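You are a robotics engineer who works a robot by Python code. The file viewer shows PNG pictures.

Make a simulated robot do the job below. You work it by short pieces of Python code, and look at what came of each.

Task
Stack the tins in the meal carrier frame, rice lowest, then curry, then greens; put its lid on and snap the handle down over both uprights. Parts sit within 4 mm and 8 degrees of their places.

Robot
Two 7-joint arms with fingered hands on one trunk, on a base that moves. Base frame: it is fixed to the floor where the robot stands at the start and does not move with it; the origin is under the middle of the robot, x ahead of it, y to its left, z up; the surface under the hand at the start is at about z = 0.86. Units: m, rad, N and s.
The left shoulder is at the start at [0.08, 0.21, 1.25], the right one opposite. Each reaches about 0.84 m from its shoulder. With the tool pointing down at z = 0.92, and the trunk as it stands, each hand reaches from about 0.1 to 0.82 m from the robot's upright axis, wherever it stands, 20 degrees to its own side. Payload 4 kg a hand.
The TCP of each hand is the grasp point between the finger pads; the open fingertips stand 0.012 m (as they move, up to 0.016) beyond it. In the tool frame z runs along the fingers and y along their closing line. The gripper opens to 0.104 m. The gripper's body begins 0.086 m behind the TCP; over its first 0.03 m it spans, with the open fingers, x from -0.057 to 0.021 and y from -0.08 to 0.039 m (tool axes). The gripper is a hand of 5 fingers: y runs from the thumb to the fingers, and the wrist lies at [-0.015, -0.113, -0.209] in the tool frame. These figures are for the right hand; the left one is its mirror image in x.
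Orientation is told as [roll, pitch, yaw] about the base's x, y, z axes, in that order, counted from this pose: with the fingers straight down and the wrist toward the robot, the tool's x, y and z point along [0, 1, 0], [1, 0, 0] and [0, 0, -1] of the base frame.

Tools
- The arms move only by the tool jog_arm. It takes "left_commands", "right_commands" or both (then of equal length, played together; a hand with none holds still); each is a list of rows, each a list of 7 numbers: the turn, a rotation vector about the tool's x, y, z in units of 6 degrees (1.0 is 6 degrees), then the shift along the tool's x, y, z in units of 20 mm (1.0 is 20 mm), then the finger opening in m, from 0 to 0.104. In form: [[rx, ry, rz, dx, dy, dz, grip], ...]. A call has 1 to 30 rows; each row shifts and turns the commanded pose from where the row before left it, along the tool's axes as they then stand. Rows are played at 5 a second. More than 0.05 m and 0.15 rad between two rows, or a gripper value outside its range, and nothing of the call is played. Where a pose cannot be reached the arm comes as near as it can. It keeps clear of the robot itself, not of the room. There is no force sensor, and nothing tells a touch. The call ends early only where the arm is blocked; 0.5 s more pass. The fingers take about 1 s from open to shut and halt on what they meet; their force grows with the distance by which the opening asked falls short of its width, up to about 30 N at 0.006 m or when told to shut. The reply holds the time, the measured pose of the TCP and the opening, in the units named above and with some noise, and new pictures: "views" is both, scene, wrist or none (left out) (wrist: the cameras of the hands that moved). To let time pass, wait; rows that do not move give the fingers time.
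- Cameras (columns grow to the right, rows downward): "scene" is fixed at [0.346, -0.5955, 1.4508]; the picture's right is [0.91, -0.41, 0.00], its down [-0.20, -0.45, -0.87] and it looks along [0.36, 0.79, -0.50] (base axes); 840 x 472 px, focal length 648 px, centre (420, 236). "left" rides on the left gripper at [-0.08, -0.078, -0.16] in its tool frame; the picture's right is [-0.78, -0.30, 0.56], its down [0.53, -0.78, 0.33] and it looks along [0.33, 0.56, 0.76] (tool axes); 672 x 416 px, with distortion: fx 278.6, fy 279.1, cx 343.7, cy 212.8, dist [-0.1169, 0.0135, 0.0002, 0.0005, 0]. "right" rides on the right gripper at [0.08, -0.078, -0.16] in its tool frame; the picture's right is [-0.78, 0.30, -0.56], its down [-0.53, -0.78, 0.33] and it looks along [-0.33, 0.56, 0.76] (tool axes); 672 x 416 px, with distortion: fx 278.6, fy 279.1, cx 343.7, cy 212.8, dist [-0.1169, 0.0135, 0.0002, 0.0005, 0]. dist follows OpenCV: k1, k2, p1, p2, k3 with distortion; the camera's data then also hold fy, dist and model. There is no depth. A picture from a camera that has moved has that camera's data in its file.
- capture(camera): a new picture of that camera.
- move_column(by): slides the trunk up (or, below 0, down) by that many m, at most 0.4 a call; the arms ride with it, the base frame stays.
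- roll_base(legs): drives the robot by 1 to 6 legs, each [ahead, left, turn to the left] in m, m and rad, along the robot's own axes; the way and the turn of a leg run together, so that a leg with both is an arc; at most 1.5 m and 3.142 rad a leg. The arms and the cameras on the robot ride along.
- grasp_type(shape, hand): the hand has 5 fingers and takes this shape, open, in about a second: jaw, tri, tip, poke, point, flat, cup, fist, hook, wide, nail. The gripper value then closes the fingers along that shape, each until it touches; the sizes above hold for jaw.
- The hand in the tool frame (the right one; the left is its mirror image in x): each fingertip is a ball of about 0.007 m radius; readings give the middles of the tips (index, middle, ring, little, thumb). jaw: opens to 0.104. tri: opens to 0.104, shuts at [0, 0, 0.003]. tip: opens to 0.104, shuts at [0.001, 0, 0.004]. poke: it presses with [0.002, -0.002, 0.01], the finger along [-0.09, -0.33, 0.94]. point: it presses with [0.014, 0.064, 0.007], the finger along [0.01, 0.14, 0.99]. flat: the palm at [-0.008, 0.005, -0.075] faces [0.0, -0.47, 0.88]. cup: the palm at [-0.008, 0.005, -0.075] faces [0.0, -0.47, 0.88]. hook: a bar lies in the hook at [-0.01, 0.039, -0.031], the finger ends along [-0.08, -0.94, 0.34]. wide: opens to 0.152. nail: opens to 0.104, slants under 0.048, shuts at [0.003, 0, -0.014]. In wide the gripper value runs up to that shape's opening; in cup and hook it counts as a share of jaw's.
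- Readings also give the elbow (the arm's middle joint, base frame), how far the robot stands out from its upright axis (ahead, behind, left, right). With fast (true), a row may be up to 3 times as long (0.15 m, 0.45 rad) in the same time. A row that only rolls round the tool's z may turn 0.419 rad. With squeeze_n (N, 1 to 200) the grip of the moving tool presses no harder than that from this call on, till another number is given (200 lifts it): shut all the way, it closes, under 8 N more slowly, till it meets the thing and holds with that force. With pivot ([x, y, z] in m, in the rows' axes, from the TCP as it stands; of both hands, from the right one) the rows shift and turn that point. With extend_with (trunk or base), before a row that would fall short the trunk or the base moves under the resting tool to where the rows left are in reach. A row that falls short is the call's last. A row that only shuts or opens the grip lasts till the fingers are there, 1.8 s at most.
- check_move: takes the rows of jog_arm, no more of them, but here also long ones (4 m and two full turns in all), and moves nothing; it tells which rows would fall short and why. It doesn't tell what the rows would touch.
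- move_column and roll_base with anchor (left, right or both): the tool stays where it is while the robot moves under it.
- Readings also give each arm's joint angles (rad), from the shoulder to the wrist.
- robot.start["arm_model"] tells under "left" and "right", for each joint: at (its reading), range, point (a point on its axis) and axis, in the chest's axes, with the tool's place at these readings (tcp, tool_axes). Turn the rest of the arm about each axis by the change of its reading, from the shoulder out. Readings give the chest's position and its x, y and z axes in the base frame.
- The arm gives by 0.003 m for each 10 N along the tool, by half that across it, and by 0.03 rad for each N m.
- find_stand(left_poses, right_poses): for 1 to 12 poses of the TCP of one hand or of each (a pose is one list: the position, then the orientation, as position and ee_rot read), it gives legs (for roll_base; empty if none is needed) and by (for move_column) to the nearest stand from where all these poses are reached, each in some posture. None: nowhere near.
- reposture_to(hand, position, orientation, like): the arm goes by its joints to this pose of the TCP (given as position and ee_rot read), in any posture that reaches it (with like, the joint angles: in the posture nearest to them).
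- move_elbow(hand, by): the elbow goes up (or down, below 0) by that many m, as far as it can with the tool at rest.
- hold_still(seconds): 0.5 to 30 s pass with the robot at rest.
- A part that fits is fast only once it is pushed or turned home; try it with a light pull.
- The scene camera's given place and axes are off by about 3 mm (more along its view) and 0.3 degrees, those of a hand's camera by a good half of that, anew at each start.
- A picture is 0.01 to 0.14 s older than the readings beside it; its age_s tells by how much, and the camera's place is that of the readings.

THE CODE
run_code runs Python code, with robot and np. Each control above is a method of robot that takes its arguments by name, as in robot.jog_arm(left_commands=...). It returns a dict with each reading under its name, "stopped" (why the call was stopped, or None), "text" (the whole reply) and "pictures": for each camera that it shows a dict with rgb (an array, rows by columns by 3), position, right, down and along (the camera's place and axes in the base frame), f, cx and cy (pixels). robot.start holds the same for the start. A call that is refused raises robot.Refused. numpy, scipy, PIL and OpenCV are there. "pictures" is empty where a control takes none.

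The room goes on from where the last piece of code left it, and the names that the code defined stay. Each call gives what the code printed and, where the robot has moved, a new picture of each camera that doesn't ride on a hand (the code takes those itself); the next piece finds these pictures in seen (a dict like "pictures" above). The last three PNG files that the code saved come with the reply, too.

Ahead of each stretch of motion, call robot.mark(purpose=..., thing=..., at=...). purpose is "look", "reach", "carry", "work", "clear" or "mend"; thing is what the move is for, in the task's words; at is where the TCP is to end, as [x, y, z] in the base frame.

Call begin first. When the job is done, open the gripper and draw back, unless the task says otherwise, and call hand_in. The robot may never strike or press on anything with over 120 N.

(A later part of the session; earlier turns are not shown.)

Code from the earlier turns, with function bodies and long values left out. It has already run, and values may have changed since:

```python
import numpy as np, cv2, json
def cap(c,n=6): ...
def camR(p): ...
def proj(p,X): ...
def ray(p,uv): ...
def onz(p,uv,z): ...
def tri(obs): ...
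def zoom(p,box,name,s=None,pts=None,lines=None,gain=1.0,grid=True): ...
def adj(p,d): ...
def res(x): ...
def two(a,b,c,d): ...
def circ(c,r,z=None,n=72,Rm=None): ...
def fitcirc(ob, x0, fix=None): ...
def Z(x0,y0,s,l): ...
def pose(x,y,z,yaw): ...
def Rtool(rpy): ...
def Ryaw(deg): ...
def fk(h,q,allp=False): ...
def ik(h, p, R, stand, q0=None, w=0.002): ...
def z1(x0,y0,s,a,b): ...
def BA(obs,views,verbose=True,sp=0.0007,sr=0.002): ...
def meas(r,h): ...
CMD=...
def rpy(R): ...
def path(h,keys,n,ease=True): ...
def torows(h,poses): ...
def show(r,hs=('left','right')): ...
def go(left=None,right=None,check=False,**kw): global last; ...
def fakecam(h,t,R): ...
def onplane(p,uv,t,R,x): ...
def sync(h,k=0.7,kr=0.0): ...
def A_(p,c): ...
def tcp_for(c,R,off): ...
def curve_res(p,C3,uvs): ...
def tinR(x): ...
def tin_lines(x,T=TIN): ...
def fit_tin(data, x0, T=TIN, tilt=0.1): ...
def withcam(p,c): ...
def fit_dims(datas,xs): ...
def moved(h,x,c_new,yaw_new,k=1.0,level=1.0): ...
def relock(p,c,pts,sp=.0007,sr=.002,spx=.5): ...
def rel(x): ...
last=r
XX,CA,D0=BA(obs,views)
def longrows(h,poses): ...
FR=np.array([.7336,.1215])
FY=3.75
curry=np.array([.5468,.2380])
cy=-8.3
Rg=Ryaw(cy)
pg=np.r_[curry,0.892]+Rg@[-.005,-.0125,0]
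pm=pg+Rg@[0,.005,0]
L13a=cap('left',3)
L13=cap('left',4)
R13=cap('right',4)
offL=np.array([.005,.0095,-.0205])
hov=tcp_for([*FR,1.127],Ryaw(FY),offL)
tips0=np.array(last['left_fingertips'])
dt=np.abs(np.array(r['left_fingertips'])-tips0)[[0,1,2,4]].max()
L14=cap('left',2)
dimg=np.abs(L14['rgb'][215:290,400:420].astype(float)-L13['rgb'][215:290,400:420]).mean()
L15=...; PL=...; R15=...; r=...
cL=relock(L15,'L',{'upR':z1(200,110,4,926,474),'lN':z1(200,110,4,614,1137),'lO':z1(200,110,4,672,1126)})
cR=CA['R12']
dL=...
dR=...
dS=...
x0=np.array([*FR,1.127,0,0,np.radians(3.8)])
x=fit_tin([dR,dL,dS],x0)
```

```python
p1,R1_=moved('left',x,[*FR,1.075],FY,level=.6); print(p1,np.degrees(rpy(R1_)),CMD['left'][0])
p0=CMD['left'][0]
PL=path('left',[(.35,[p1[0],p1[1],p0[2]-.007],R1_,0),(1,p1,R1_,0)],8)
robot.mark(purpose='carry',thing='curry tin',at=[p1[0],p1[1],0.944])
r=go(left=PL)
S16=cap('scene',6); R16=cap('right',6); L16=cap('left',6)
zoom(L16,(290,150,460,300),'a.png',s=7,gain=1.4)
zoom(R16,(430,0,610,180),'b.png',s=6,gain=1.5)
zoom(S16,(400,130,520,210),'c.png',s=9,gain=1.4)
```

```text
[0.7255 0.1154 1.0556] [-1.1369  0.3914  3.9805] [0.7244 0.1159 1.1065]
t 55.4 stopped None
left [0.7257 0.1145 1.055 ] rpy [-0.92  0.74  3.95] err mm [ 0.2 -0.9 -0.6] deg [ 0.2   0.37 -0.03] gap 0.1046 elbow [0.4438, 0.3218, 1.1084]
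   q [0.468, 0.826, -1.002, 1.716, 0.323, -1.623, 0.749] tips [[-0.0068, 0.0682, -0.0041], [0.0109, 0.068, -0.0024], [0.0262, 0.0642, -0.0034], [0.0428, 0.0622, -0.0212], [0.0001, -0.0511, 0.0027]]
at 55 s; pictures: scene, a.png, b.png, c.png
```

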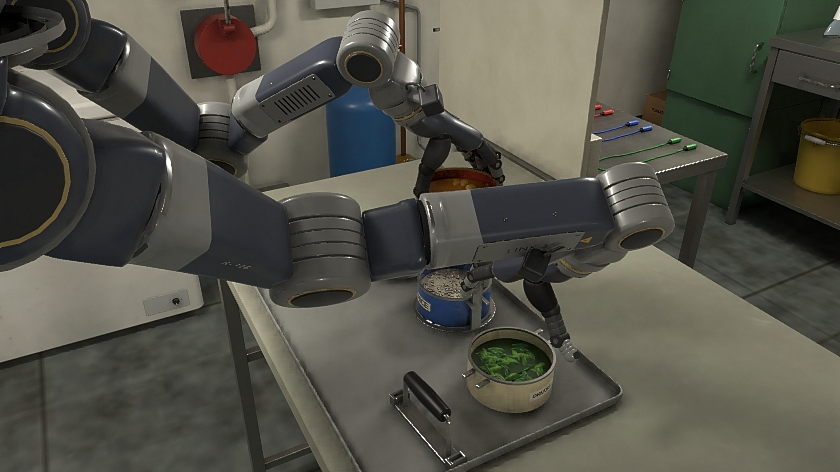

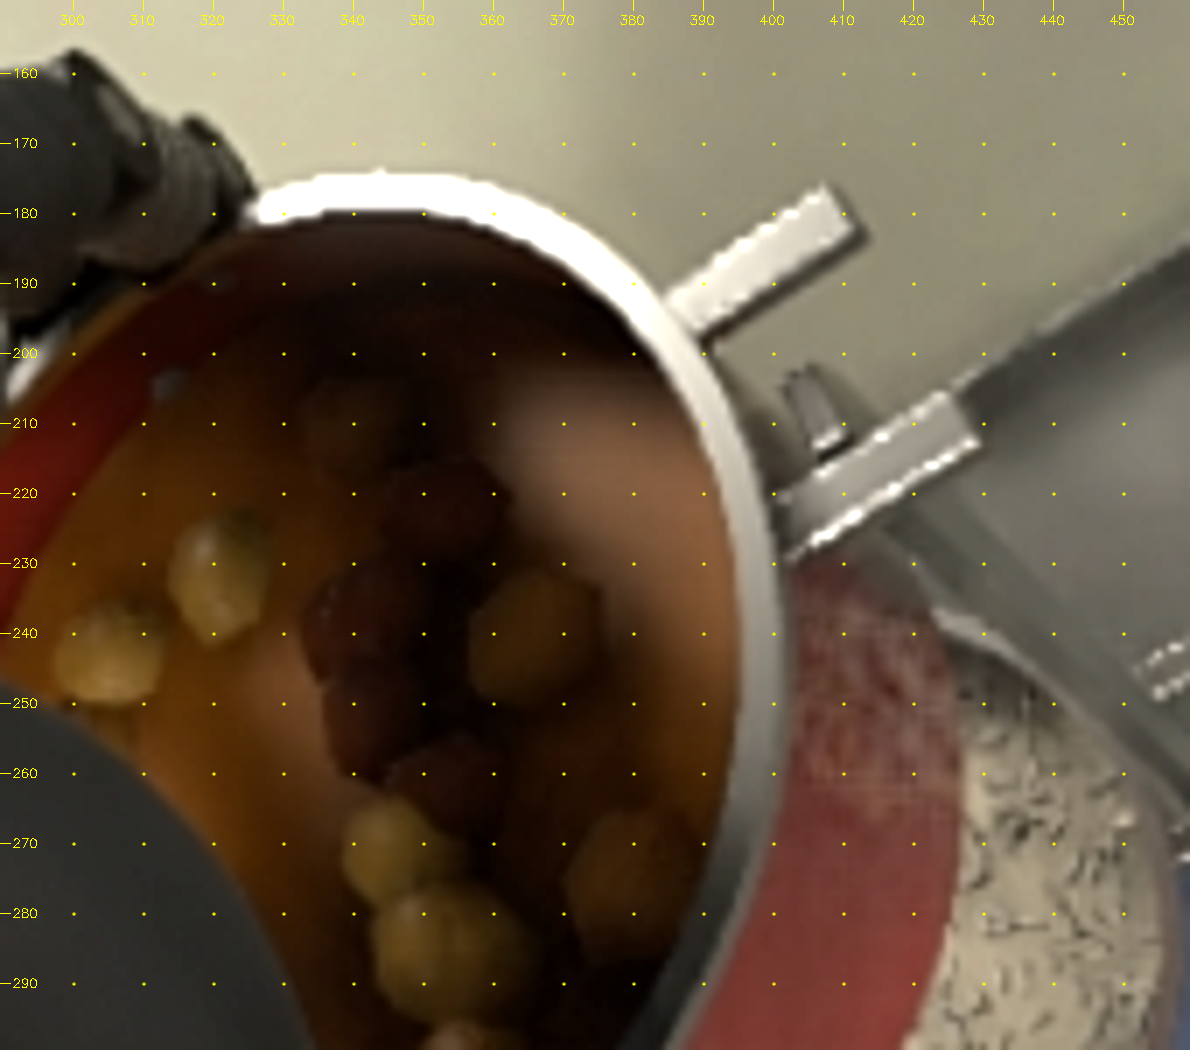

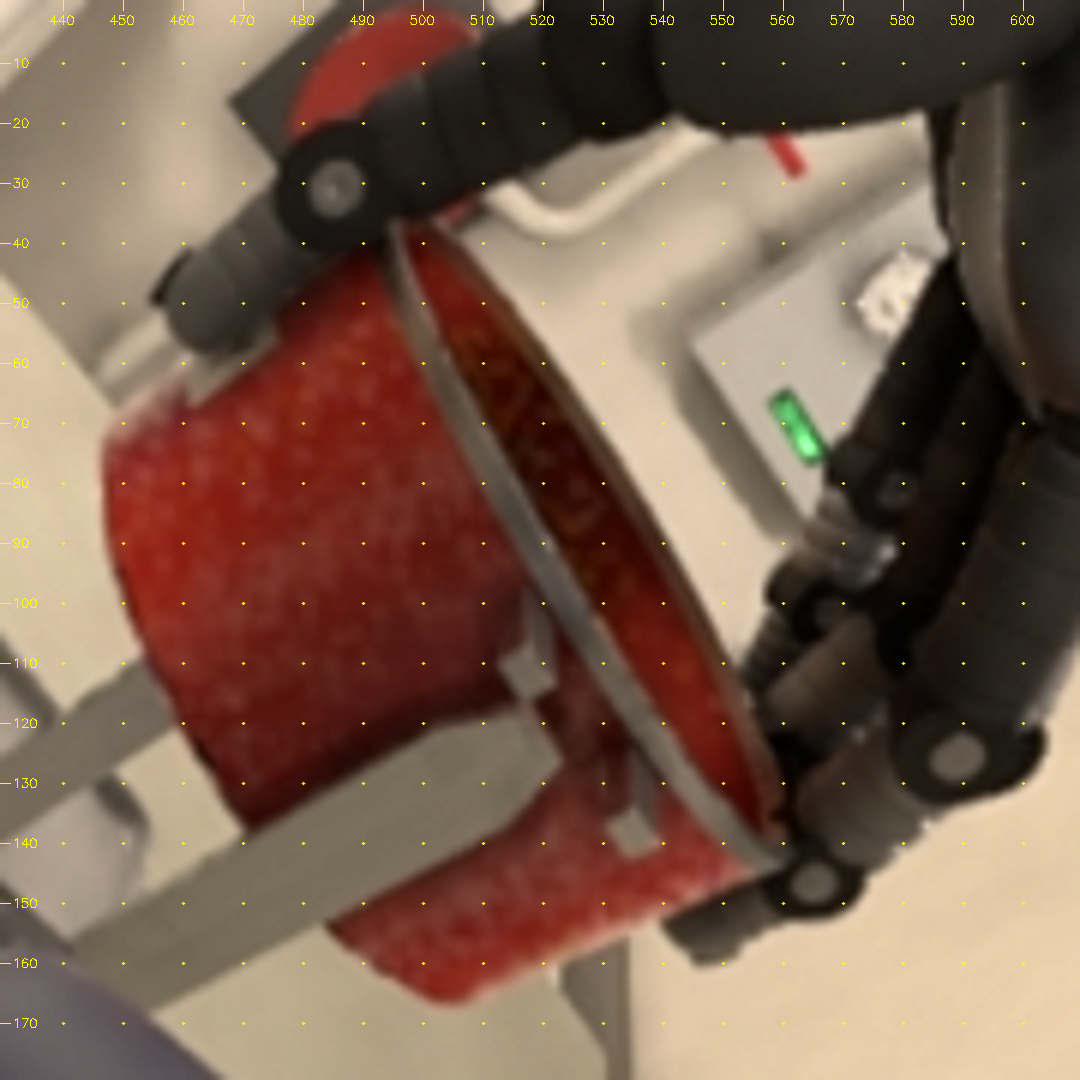

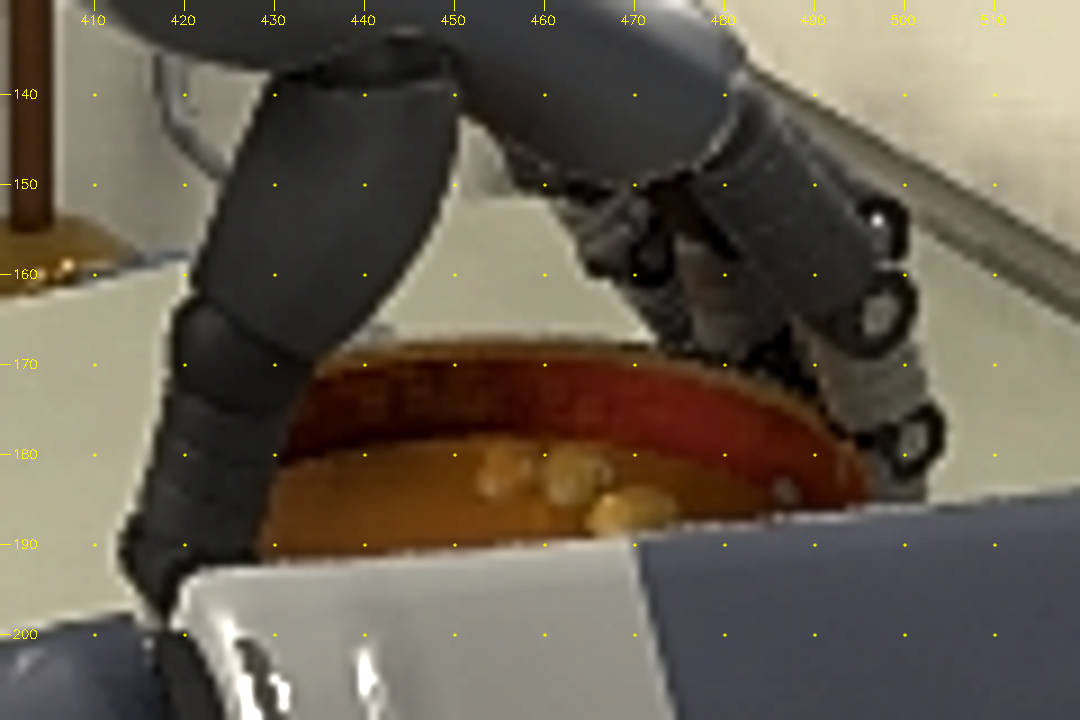

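```python
cL=relock(L16,'L',{'upR':z1(290,150,7,814,407)})
dL=(cL,Z(290,150,7,[(380,172),(550,212),(670,300),(755,440),(788,640),(770,830),(700,990)]),Z(290,150,7,[(966,770),(945,635),(940,960)]),{(1,-1):z1(290,150,7,845,212),(-1,-1):z1(290,150,7,965,419)})
dR=(cR,Z(430,0,6,[(400,300),(480,480),(600,665),(720,830),(490,280),(600,430),(700,600)]),Z(430,0,6,[(103,500),(170,715),(225,800),(350,950),(420,998)]),{(-1,-1):z1(430,0,6,528,674),(1,-1):z1(430,0,6,632,833)})
dS=(CA['S'],Z(400,130,9,[(500,338),(650,346),(780,378),(380,345),(850,430)]),[],{})
x0=np.array([*FR,1.075,0,0,np.radians(3.8)])
x=fit_tin([dR,dL,dS],x0); xl=fit_tin([dL],x0); xs=fit_tin([dS,dR],x0); rel(x); rel(xl); rel(xs)
```

```text
relock [-0.0002  0.0005  0.     -0.0007 -0.0003  0.0001] [-0.1  0.2]
centre [0.735  0.1211 1.0741] tilt/yaw deg [-0.08  0.62  3.14] rms 0.82 max 2.3
centre [0.7377 0.1219 1.0689] tilt/yaw deg [-1.4  -0.77  2.95] rms 0.53 max 1.2
centre [0.7336 0.1189 1.0747] tilt/yaw deg [0.06 0.69 3.24] rms 0.57 max 1.7
upL in part frame, mm [-1.9 61.2 -8.1]   upR in part frame, mm [ -0.6 -59.9  -7.7]   
upL in part frame, mm [-4.9 60.5 -1.3]   upR in part frame, mm [ -3.3 -60.6  -3.8]   
upL in part frame, mm [-0.2 63.2 -8.8]   upR in part frame, mm [  0.9 -57.9  -8.1]
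at 55 s; pictures: none, as the robot has not moved
```

```python
xm=x.copy(); xm[0]=.7345; xm[1]=.1210
p1,R1_=moved('left',xm,[*FR,0.9645],FY-.1,level=.5); print(p1,np.degrees(rpy(R1_)))
p0=CMD['left'][0]; H=p0[2]-p1[2]
zs=[.003,.008,.015,.025,.039,.056,.073,.087,.098,.105,H-.002,H]
PL=[(np.array([p1[0],p1[1],p0[2]-z]),R1_,0.) for z in zs]
robot.mark(purpose='carry',thing='curry tin',at=p1.tolist())
r=go(left=PL)
S17=cap('scene',6); R17=cap('right',6); L17=cap('left',6)
zoom(L17,(280,110,500,360),'a.png',s=5,gain=1.4)
zoom(R17,(320,60,520,250),'b.png',s=6,gain=1.5)
zoom(S17,(400,240,520,340),'c.png',s=9,gain=1.4)
```

```text
[0.7248 0.1159 0.946 ] [-1.1194  0.077   4.4908]
t 58.0 stopped None
left [0.7246 0.1163 0.9474] rpy [-1.26  0.    4.41] err mm [-0.2  0.4  1.4] deg [-0.13 -0.09 -0.08] gap 0.105 elbow [0.3853, 0.31, 1.0666]
   q [0.555, 0.592, -1.133, 1.588, 0.131, -1.323, 0.74] tips [[-0.0069, 0.0697, -0.0038], [0.0109, 0.068, -0.0024], [0.0268, 0.0647, -0.0032], [0.0428, 0.0622, -0.0212], [0.0006, -0.0501, 0.0033]]
at 58 s; pictures: scene, a.png, b.png, c.png
```

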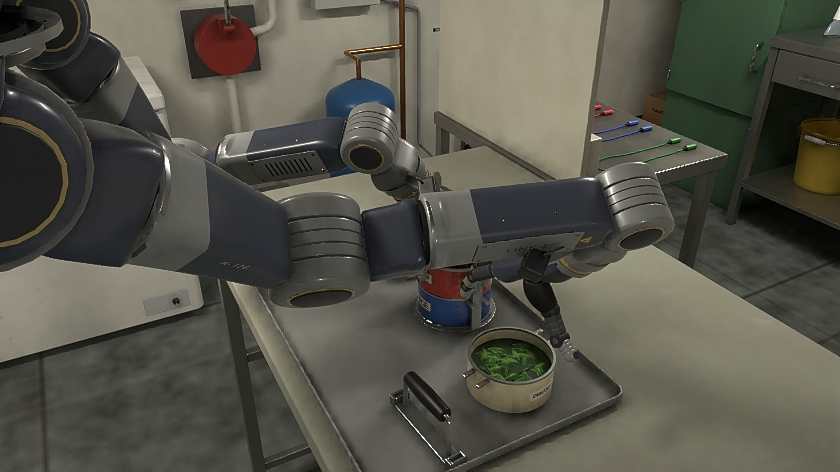

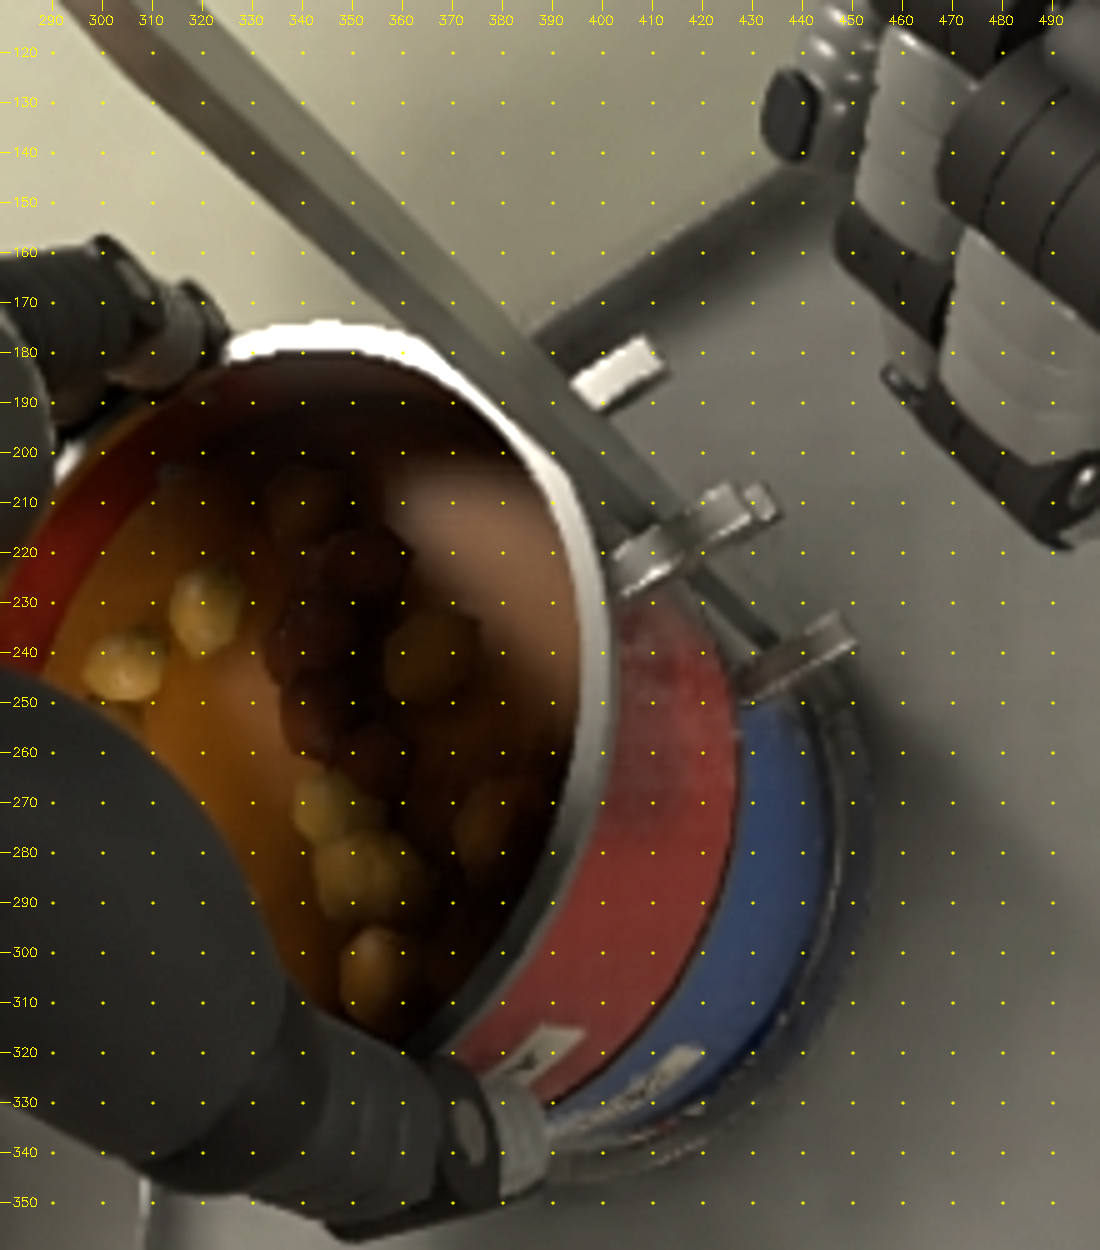

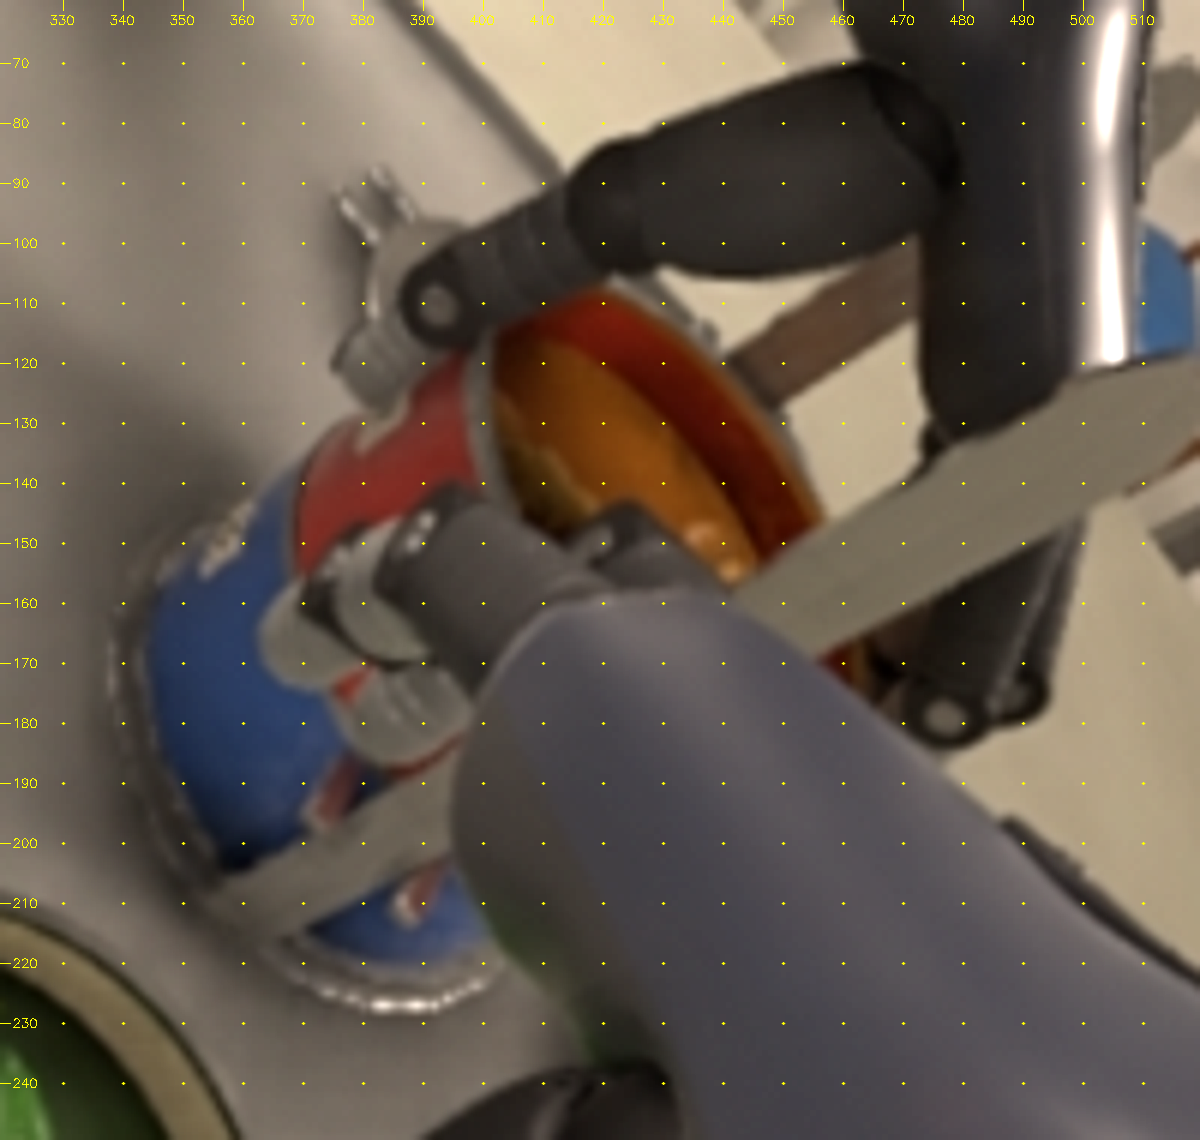

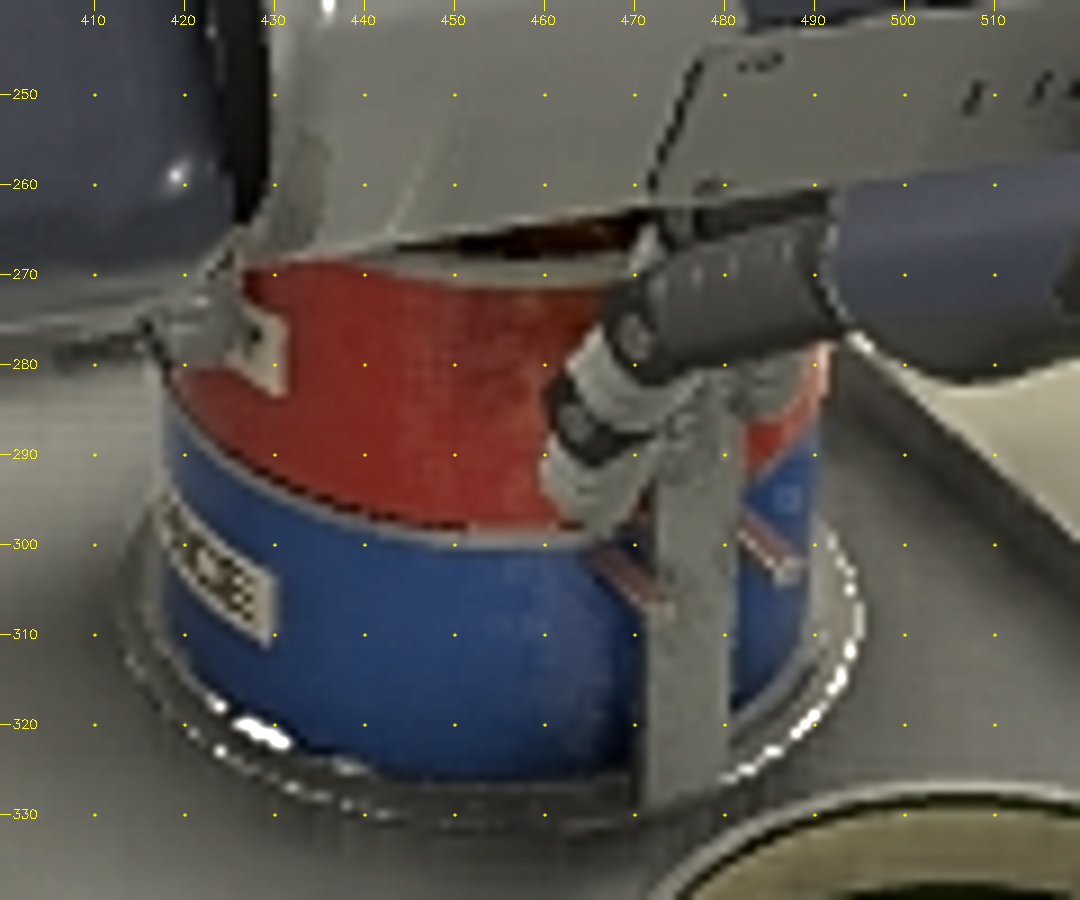

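```python
p0,R0c=CMD['left']
robot.mark(purpose='clear',thing='curry tin',at=(p0+[0,0,-.001]).tolist())
r=go(left=[(p0+[0,0,-.001],R0c,0.),(p0+[0,0,-.001],R0c,.142)])
p0,R0c=CMD['left']
knob=XX['knob'][:2].copy(); ly=-93.5
plid=np.r_[knob,.96]+Ryaw(ly)@[-.0025,0,0]+[0,.006,0]
PL=path('left',[(.09,p0+[0,-.004,.03],3.5,.142),(.25,p0+[0,-.005,.14],3,.142),(.34,[.722,.145,1.11],-8,.135),(.68,[.708,.275,1.10],-66,.07),(.86,plid+[0,.003,.05],-88,.05),(1,plid,ly,.05)],28,ease=False)
greens=np.array([.7229,-.0582]); gy=105.4; Rg=Ryaw(gy)
pg=np.r_[greens,0.892]+Rg@[.005,-.0125,0]; pm=pg+Rg@[0,.005,0]
hold=[(CMD['right'][0],CMD['right'][1],.152)]
PR=hold*18+path('right',[(.3,pm+[0,0,.045],gy,.152),(.75,pm+[0,0,.008],gy,.152),(1,pg,gy,.152)],9)+[(pg,Rg,.152)]
t=robot.check_move(left_commands=torows('left',PL),right_commands=torows('right',PR))['text']; print(t)
for i in range(0,28,3): print(PL[i][0],np.degrees(rpy(PL[i][1]))[2].round(),round(PL[i][2],3))
if t.startswith('every row'):
    robot.mark(purpose='reach',thing='greens tin',at=pg.tolist())
    r=go(PL,PR)
    R18a=cap('right',3)
    r=go(right=[(pg,Rg,0.0)],squeeze_n=200)
    S18=cap('scene',6); R18=cap('right',4); L18=cap('left',6)
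    zoom(A_(R18,'R'),(200,100,480,416),'a.png',s=3,gain=1.6,lines=[circ([*greens,.9135],.0552)],grid=False)
    zoom(A_(L18,'L'),(0,0,672,416),'b.png',s=2,gain=1.4,grid=False,lines=[circ([*FR,.9645],.0552),circ([*FR,.9175],.0552)],pts=[XX[n] for n in XX if n[0] in 'ulkh'])
```

```text
t 59.8 stopped None
left [0.7243 0.1154 0.9451] rpy [-1.26  0.29  4.35] err mm [-0.5 -0.5  0.1] deg [-0.16  0.2  -0.14] gap 0.144 elbow [0.3847, 0.3068, 1.0657]
   q [0.555, 0.588, -1.133, 1.583, 0.133, -1.319, 0.74] tips [[-0.0063, 0.0777, -0.0105], [0.0107, 0.0785, -0.0085], [0.0281, 0.0795, -0.0119], [0.0442, 0.0742, -0.0339], [0.0002, -0.0787, -0.0102]]
every row is in reach
left fingertips at the last pose, as now bent (base frame): [[0.695, 0.205, 0.969], [0.712, 0.204, 0.968], [0.729, 0.202, 0.971], [0.746, 0.206, 0.993], [0.711, 0.361, 0.969]]
right fingertips at the last pose, as now bent (base frame): [[0.694, 0.006, 0.906], [0.71, 0.011, 0.905], [0.726, 0.016, 0.909], [0.745, 0.015, 0.929], [0.744, -0.153, 0.907]]
[0.7248 0.1138 0.9544] 4.0 0.142
[0.7248 0.1113 1.0089] 3.0 0.142
[0.7248 0.1109 1.085 ] 3.0 0.142
[0.7214 0.1518 1.11  ] -10.0 0.133
[0.7164 0.2007 1.1087] -28.0 0.114
[0.7113 0.2479 1.1055] -48.0 0.09
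[0.708  0.2749 1.1001] -66.0 0.07
[0.7067 0.2833 1.0528] -81.0 0.055
[0.7063 0.2855 0.9968] -90.0 0.05
[0.7063 0.2826 0.96  ] -93.0 0.05
t 66.5 stopped None
left [0.7061 0.2828 0.9587] rpy [ -0.34  -0.06 -93.22] err mm [-0.2  0.2 -1.3] deg [-0.04  0.35  0.28] gap 0.0496 elbow [0.4248, 0.3803, 1.139]
   q [0.749, 0.963, -0.894, 0.911, 1.342, -1.698, -1.644] tips [[-0.0058, 0.0325, 0.0045], [0.011, 0.032, 0.0043], [0.0266, 0.0336, -0.0002], [0.0421, 0.0341, -0.0118], [0.0001, -0.0332, 0.0031]]
right [ 0.7214 -0.0711  0.8907] rpy [  0.06  -0.11 105.02] err mm [ 0.   0.5 -1.3] deg [ 0.1   0.09 -0.38] gap 0.1518 elbow [0.4707, -0.1119, 1.1311]
   q [-0.377, 0.939, 0.955, 0.698, -0.148, -1.709, -2.028] tips [[0.0059, 0.0819, -0.0134], [-0.0113, 0.083, -0.0136], [-0.0262, 0.0834, -0.0168], [-0.045, 0.0775, -0.0372], [0.0005, -0.084, -0.0151]]
t 69.8 stopped None
right [ 0.7224 -0.0703  0.8926] rpy [  0.06  -0.11 105.02] err mm [1.  1.3 0.6] deg [ 0.1   0.09 -0.38] gap 0.1261 elbow [0.4732, -0.1088, 1.1342]
   q [-0.375, 0.941, 0.955, 0.698, -0.15, -1.71, -2.026] tips [[0.0062, 0.0713, -0.0072], [-0.0125, 0.0697, -0.0032], [-0.0278, 0.0674, -0.0047], [-0.0421, 0.0621, -0.0219], [0.0006, -0.0481, 0.0028]]
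at 70 s; pictures: scene, a.png, b.png
```

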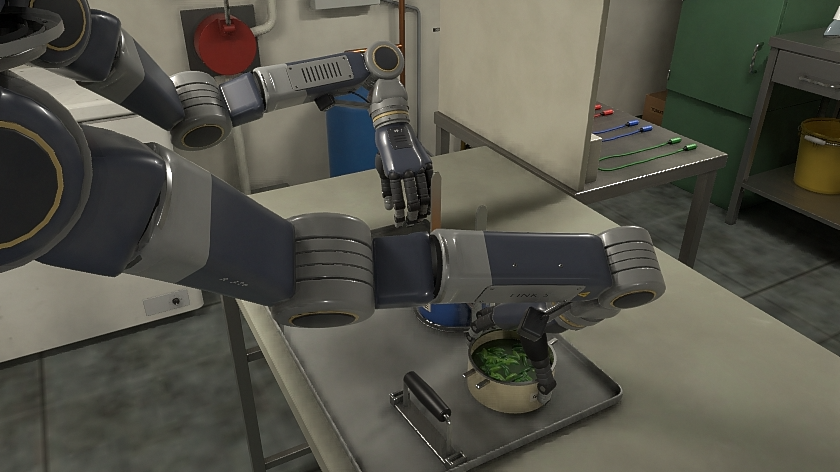

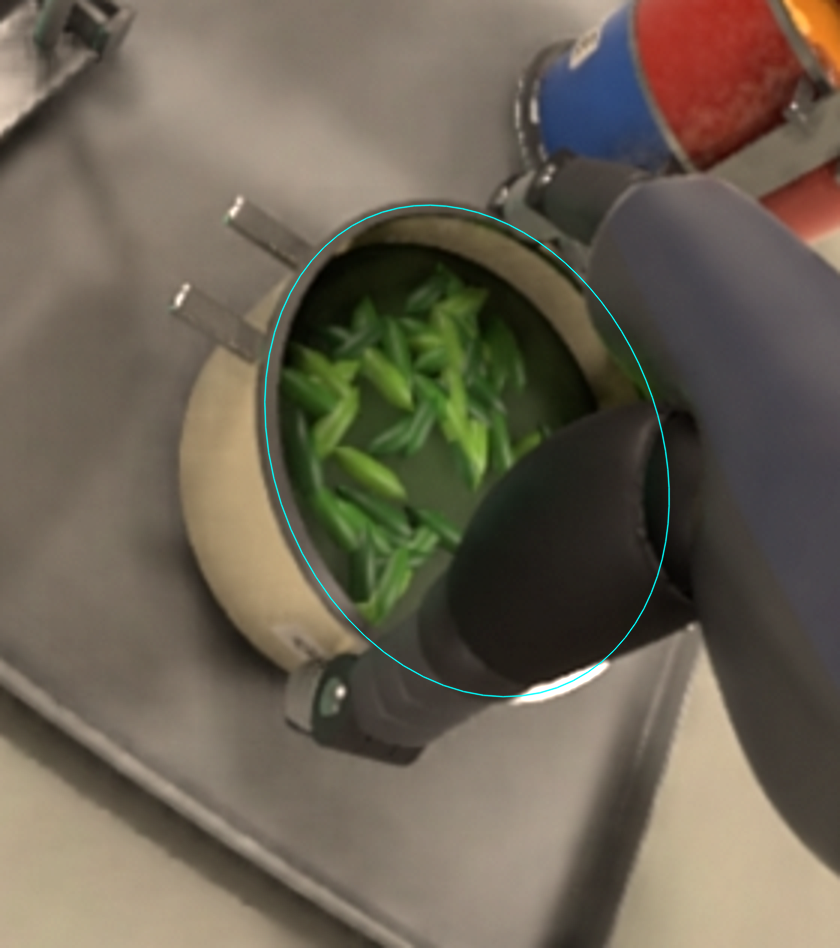

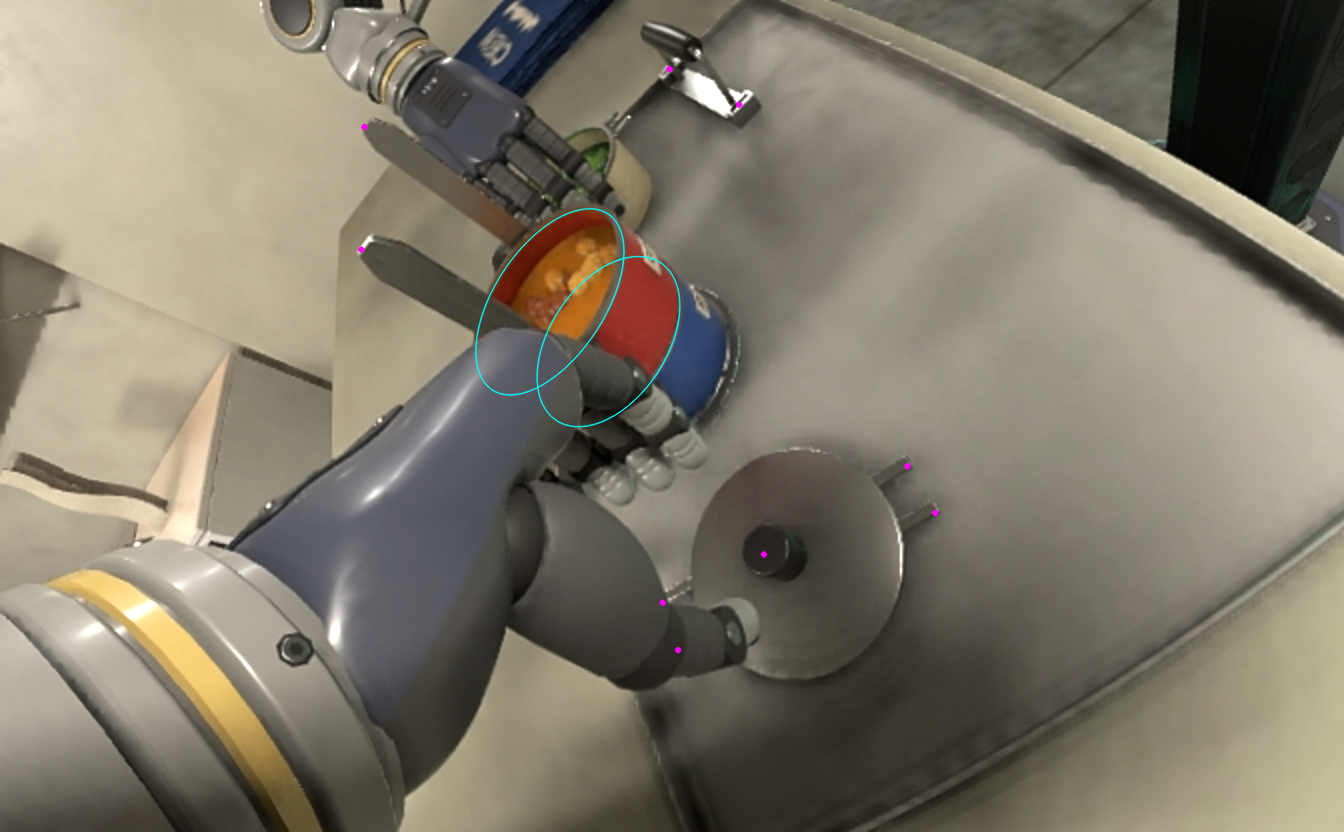

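```python
off=np.array([-.0045,.0105,-.0205])
hov=tcp_for([*FR,1.127],Ryaw(FY),off); print(hov)
tips0=np.array(last['right_fingertips'])
robot.mark(purpose='carry',thing='greens tin',at=hov.tolist())
r=go(right=path('right',[(1,pg+[0,0,.03],gy,0)],5))
dt=np.abs(np.array(r['right_fingertips'])-tips0)[[0,1,2,4]].max(); print('tips moved',dt)
R19=cap('right',2)
zoom(R19,(200,100,480,416),'a.png',s=3,gain=1.4,grid=False)
if dt<.003:
    PR=path('right',[(.27,[.718,-.075,1.015],82,0),(.52,[.716,-.05,1.104],48,0),(.78,[.72,.06,1.115],17,0),(1,hov,FY-.4,0)],25)
    t=robot.check_move(right_commands=torows('right',PR))['text']; print(t)
    if t.startswith('every row'):
        r=go(right=PR)
        S20=cap('scene',8); R20=cap('right',8); L20=cap('left',8)
        zoom(R20,(150,100,480,416),'a.png',s=4,gain=1.6)
        zoom(L20,(30,0,270,190),'b.png',s=6,gain=1.4)
        zoom(S20,(380,90,550,260),'c.png',s=7,gain=1.4)
```

```text
[0.7228 0.1253 1.1065]
t 71.2 stopped None
right [ 0.7226 -0.0718  0.9217] rpy [  0.11   0.   105.2 ] err mm [ 1.2 -0.2 -0.3] deg [-0.03  0.11 -0.2 ] gap 0.1248 elbow [0.4743, -0.1023, 1.1376]
   q [-0.405, 0.96, 0.942, 0.787, -0.145, -1.794, -1.998] tips [[0.0072, 0.0703, -0.0058], [-0.0114, 0.0702, -0.0034], [-0.0278, 0.0674, -0.0047], [-0.0422, 0.0626, -0.0231], [-0.0001, -0.0495, 0.003]]
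tips moved 0.0014000000000000054
every row is in reach
right fingertips at the last pose, as now bent (base frame): [[0.794, 0.136, 1.112], [0.794, 0.118, 1.109], [0.792, 0.101, 1.111], [0.788, 0.086, 1.129], [0.674, 0.122, 1.103]]
t 76.6 stopped None
right [0.7221 0.1256 1.1057] rpy [-0.17  0.34  3.5 ] err mm [-0.7  0.3 -0.8] deg [-0.19  0.33  0.15] gap 0.124 elbow [0.3411, 0.0446, 1.1842]
   q [-1.194, 1.145, 0.885, 1.222, -1.009, -1.353, 0.201] tips [[0.0052, 0.0711, -0.0064], [-0.012, 0.0697, -0.0026], [-0.0281, 0.0652, -0.005], [-0.043, 0.0638, -0.0239], [-0.0001, -0.0495, 0.003]]
at 77 s; pictures: scene, a.png, b.png, c.png
```

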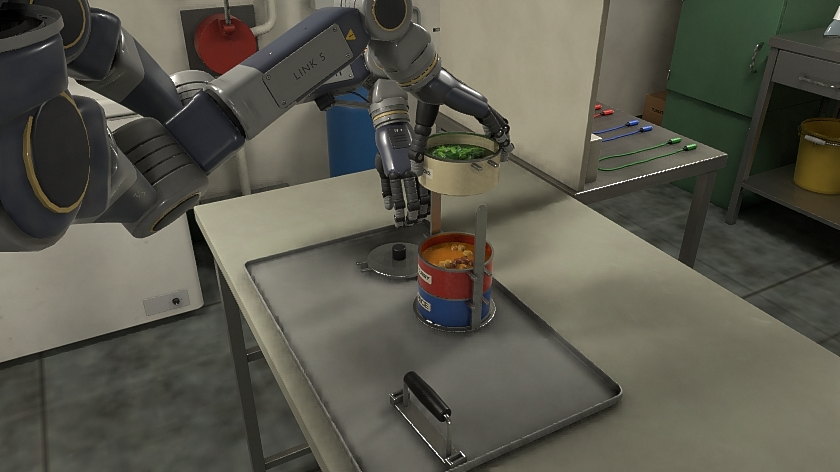

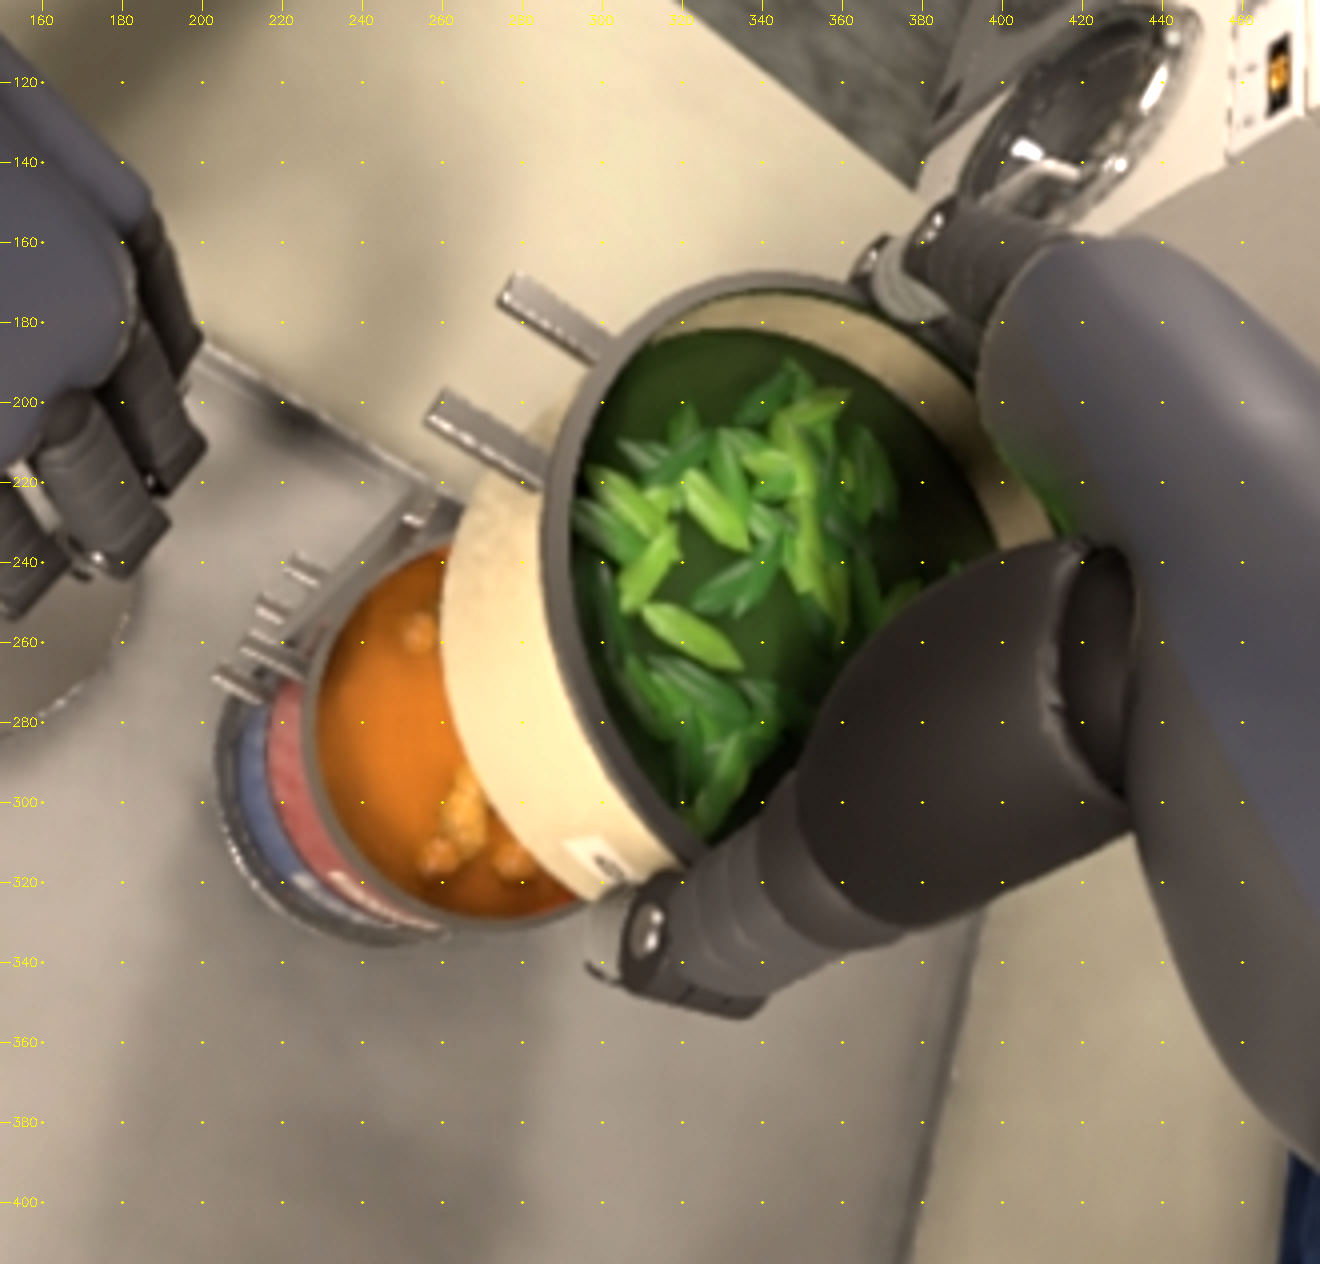

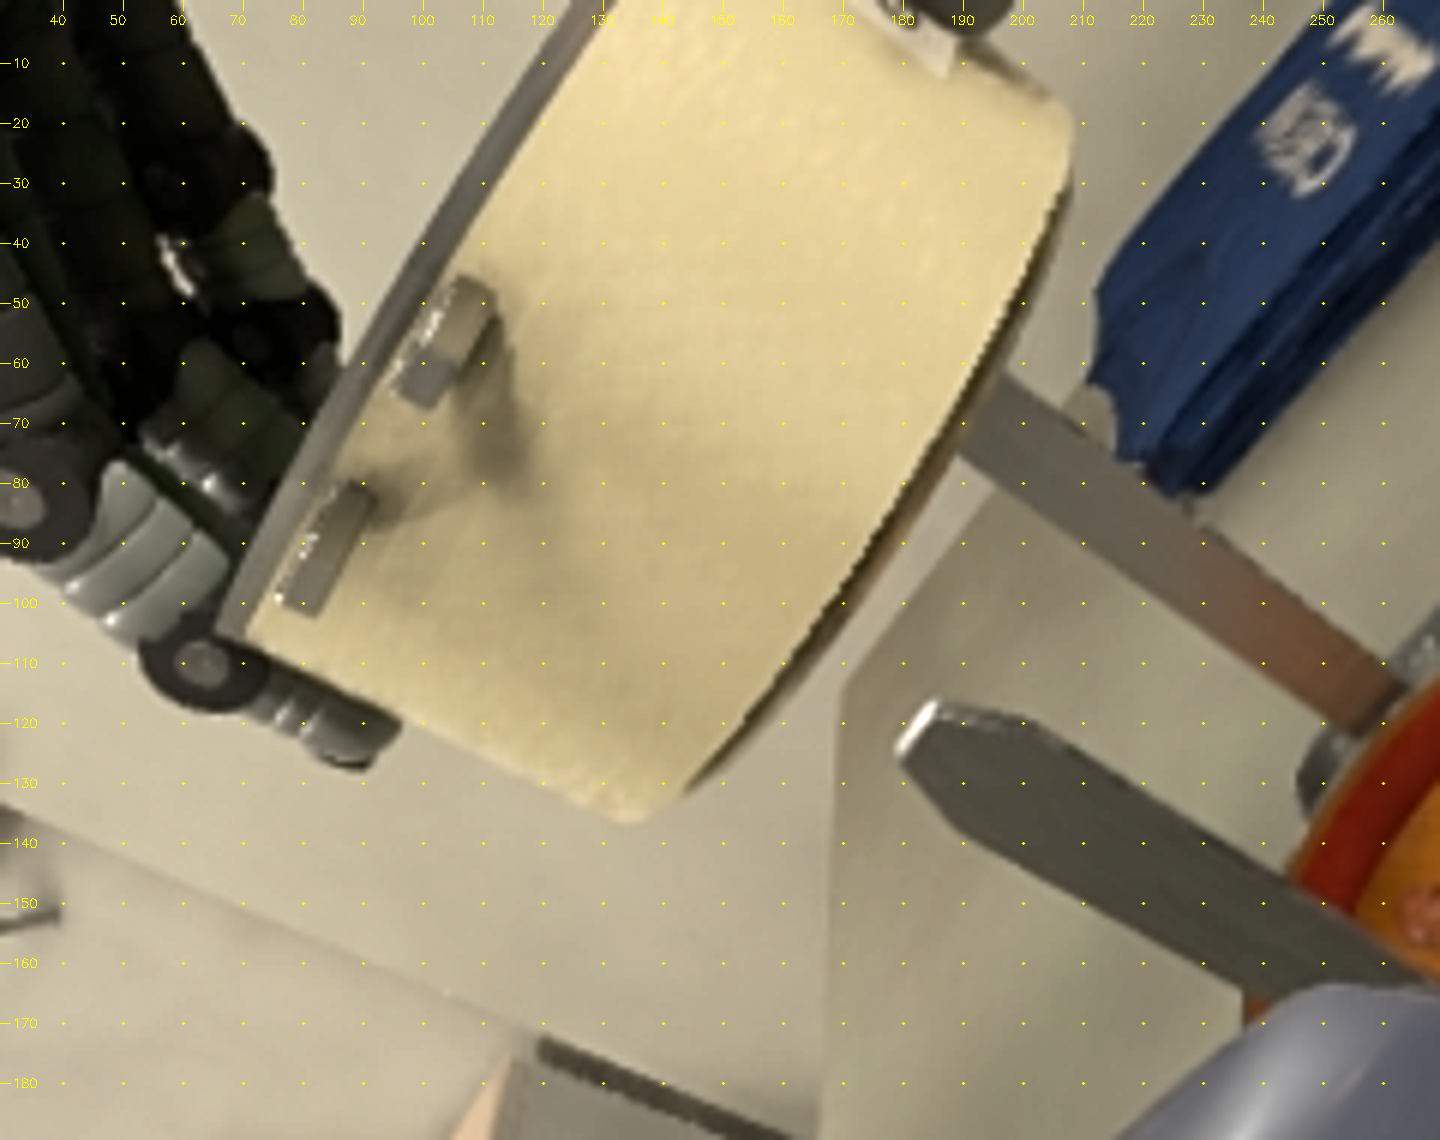

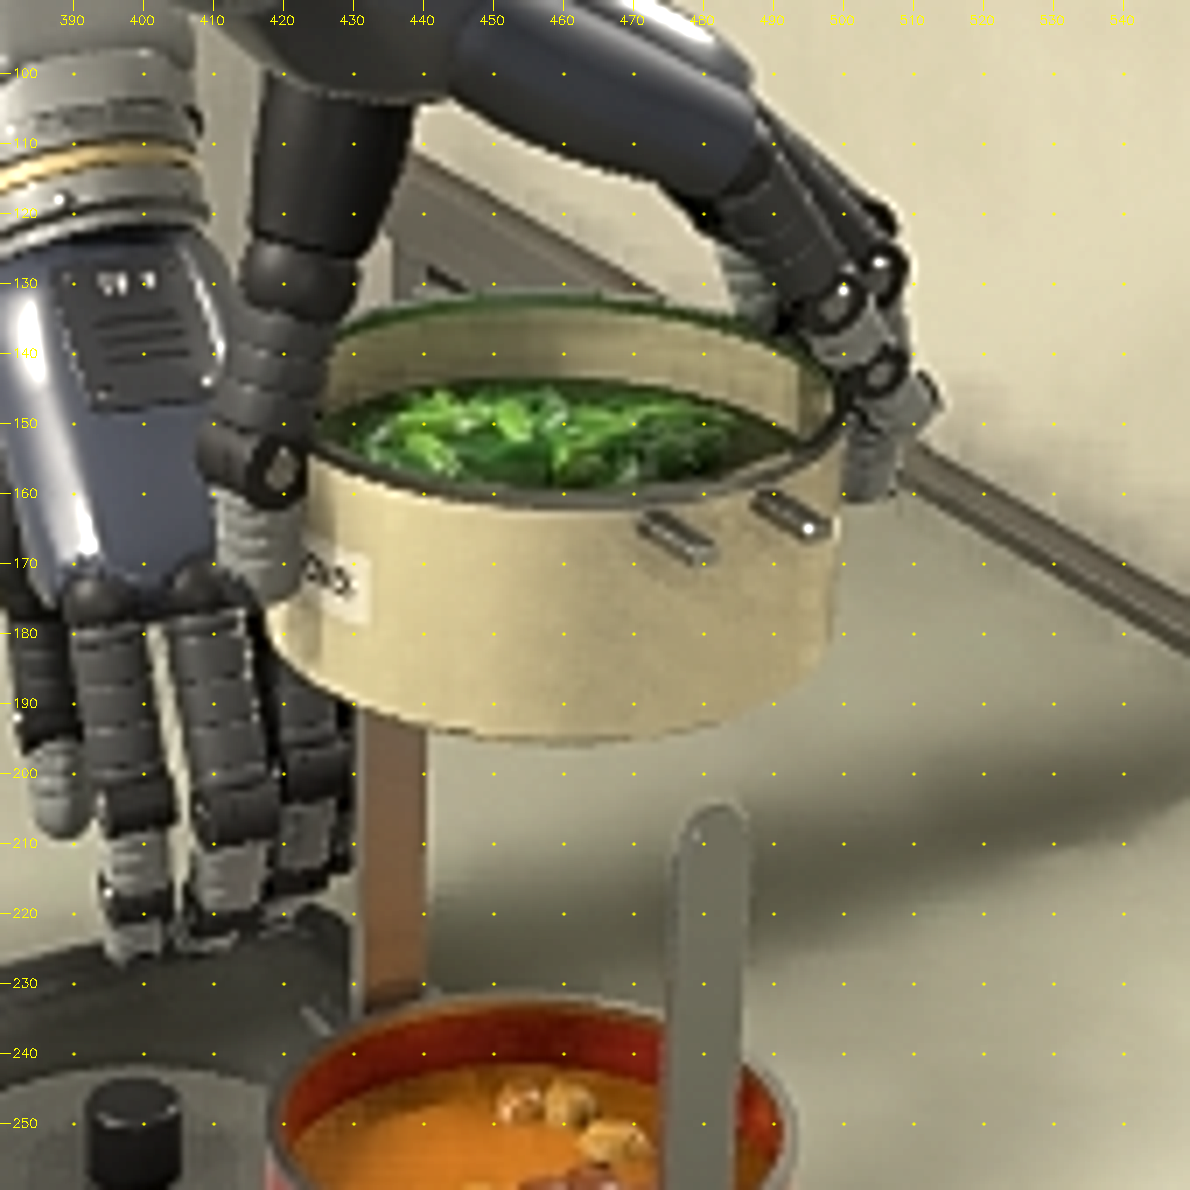

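```python
zoom(L18,(160,0,500,360),'a.png',s=4,gain=1.5)
cR=relock(R20,'R',{'upL':z1(150,100,4,420,505)})
cL=relock(L20,'L',{'upL':z1(30,0,6,915,727),'upR':(184.5,61.3),'hL':(370.5,51.5),'lO':(454,230.5),'lN':(469,254)})
dR=(cR,Z(150,100,4,[(540,520),(560,430),(660,312),(770,270),(850,283),(572,700),(632,815),(546,620)]),Z(150,100,4,[(441,630),(450,555),(480,480),(458,740),(500,820),(565,887)]),{(1,1):z1(150,100,4,506,289),(-1,1):z1(150,100,4,435,406)})
dL=(cL,Z(30,0,6,[(560,40),(440,225),(320,420),(228,615)]),Z(30,0,6,[(1045,230),(960,415),(850,580),(740,725)]),{(-1,1):z1(30,0,6,422,385),(1,1):z1(30,0,6,301,594)})
dS=(CA['S'],Z(380,90,7,[(550,293),(420,303),(700,310),(840,395),(570,510),(420,497),(720,493),(330,463)]),Z(380,90,7,[(560,743),(420,727),(700,727),(320,688),(800,682)]),{(-1,-1):z1(380,90,7,704,552),(1,-1):z1(380,90,7,820,527)})
x0=np.array([*FR,1.127,0,0,np.radians(3.8)])
x=fit_tin([dR,dL,dS],x0); xr=fit_tin([dR],x0); xs=fit_tin([dS,dL],x0); rel(x)
print('curry in frame',fitcirc([(CA['S'],Z(380,90,7,[(540,996),(400,1012),(268,1130),(797,1140),(320,1055),(760,1070),(640,1005)])),(cR,Z(150,100,4,[(300,745),(325,640),(380,572),(330,840),(400,905),(500,932)]))],[*FR,.965,.0552],fix={3:.0552}))
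```

```text
relock [-0.     -0.0003  0.      0.0004 -0.      0.0001] [-0.  -0.1]
relock [ 0.0001  0.0011  0.0003  0.0016 -0.001  -0.0027] [ 0.8  0.8 -0.8 -0.4 -0.3 -0.7  0.5  0.2 -0.5 -0.1]
centre [0.7342 0.1223 1.1276] tilt/yaw deg [-1.73 -0.96  2.64] rms 1.0 max 2.8
centre [0.7332 0.1225 1.1301] tilt/yaw deg [-1.34 -0.69  3.58] rms 0.57 max 1.7
centre [0.7344 0.1228 1.1273] tilt/yaw deg [-1.21 -0.24  2.72] rms 1.05 max 2.8
upL in part frame, mm [ -2.7  61.8 -59.8]   upR in part frame, mm [ -0.4 -59.2 -63. ]   
curry in frame (array([0.7335, 0.1202, 0.9665, 0.0552]), np.float64(0.5405897583065092))
at 77 s; pictures: a.png
```

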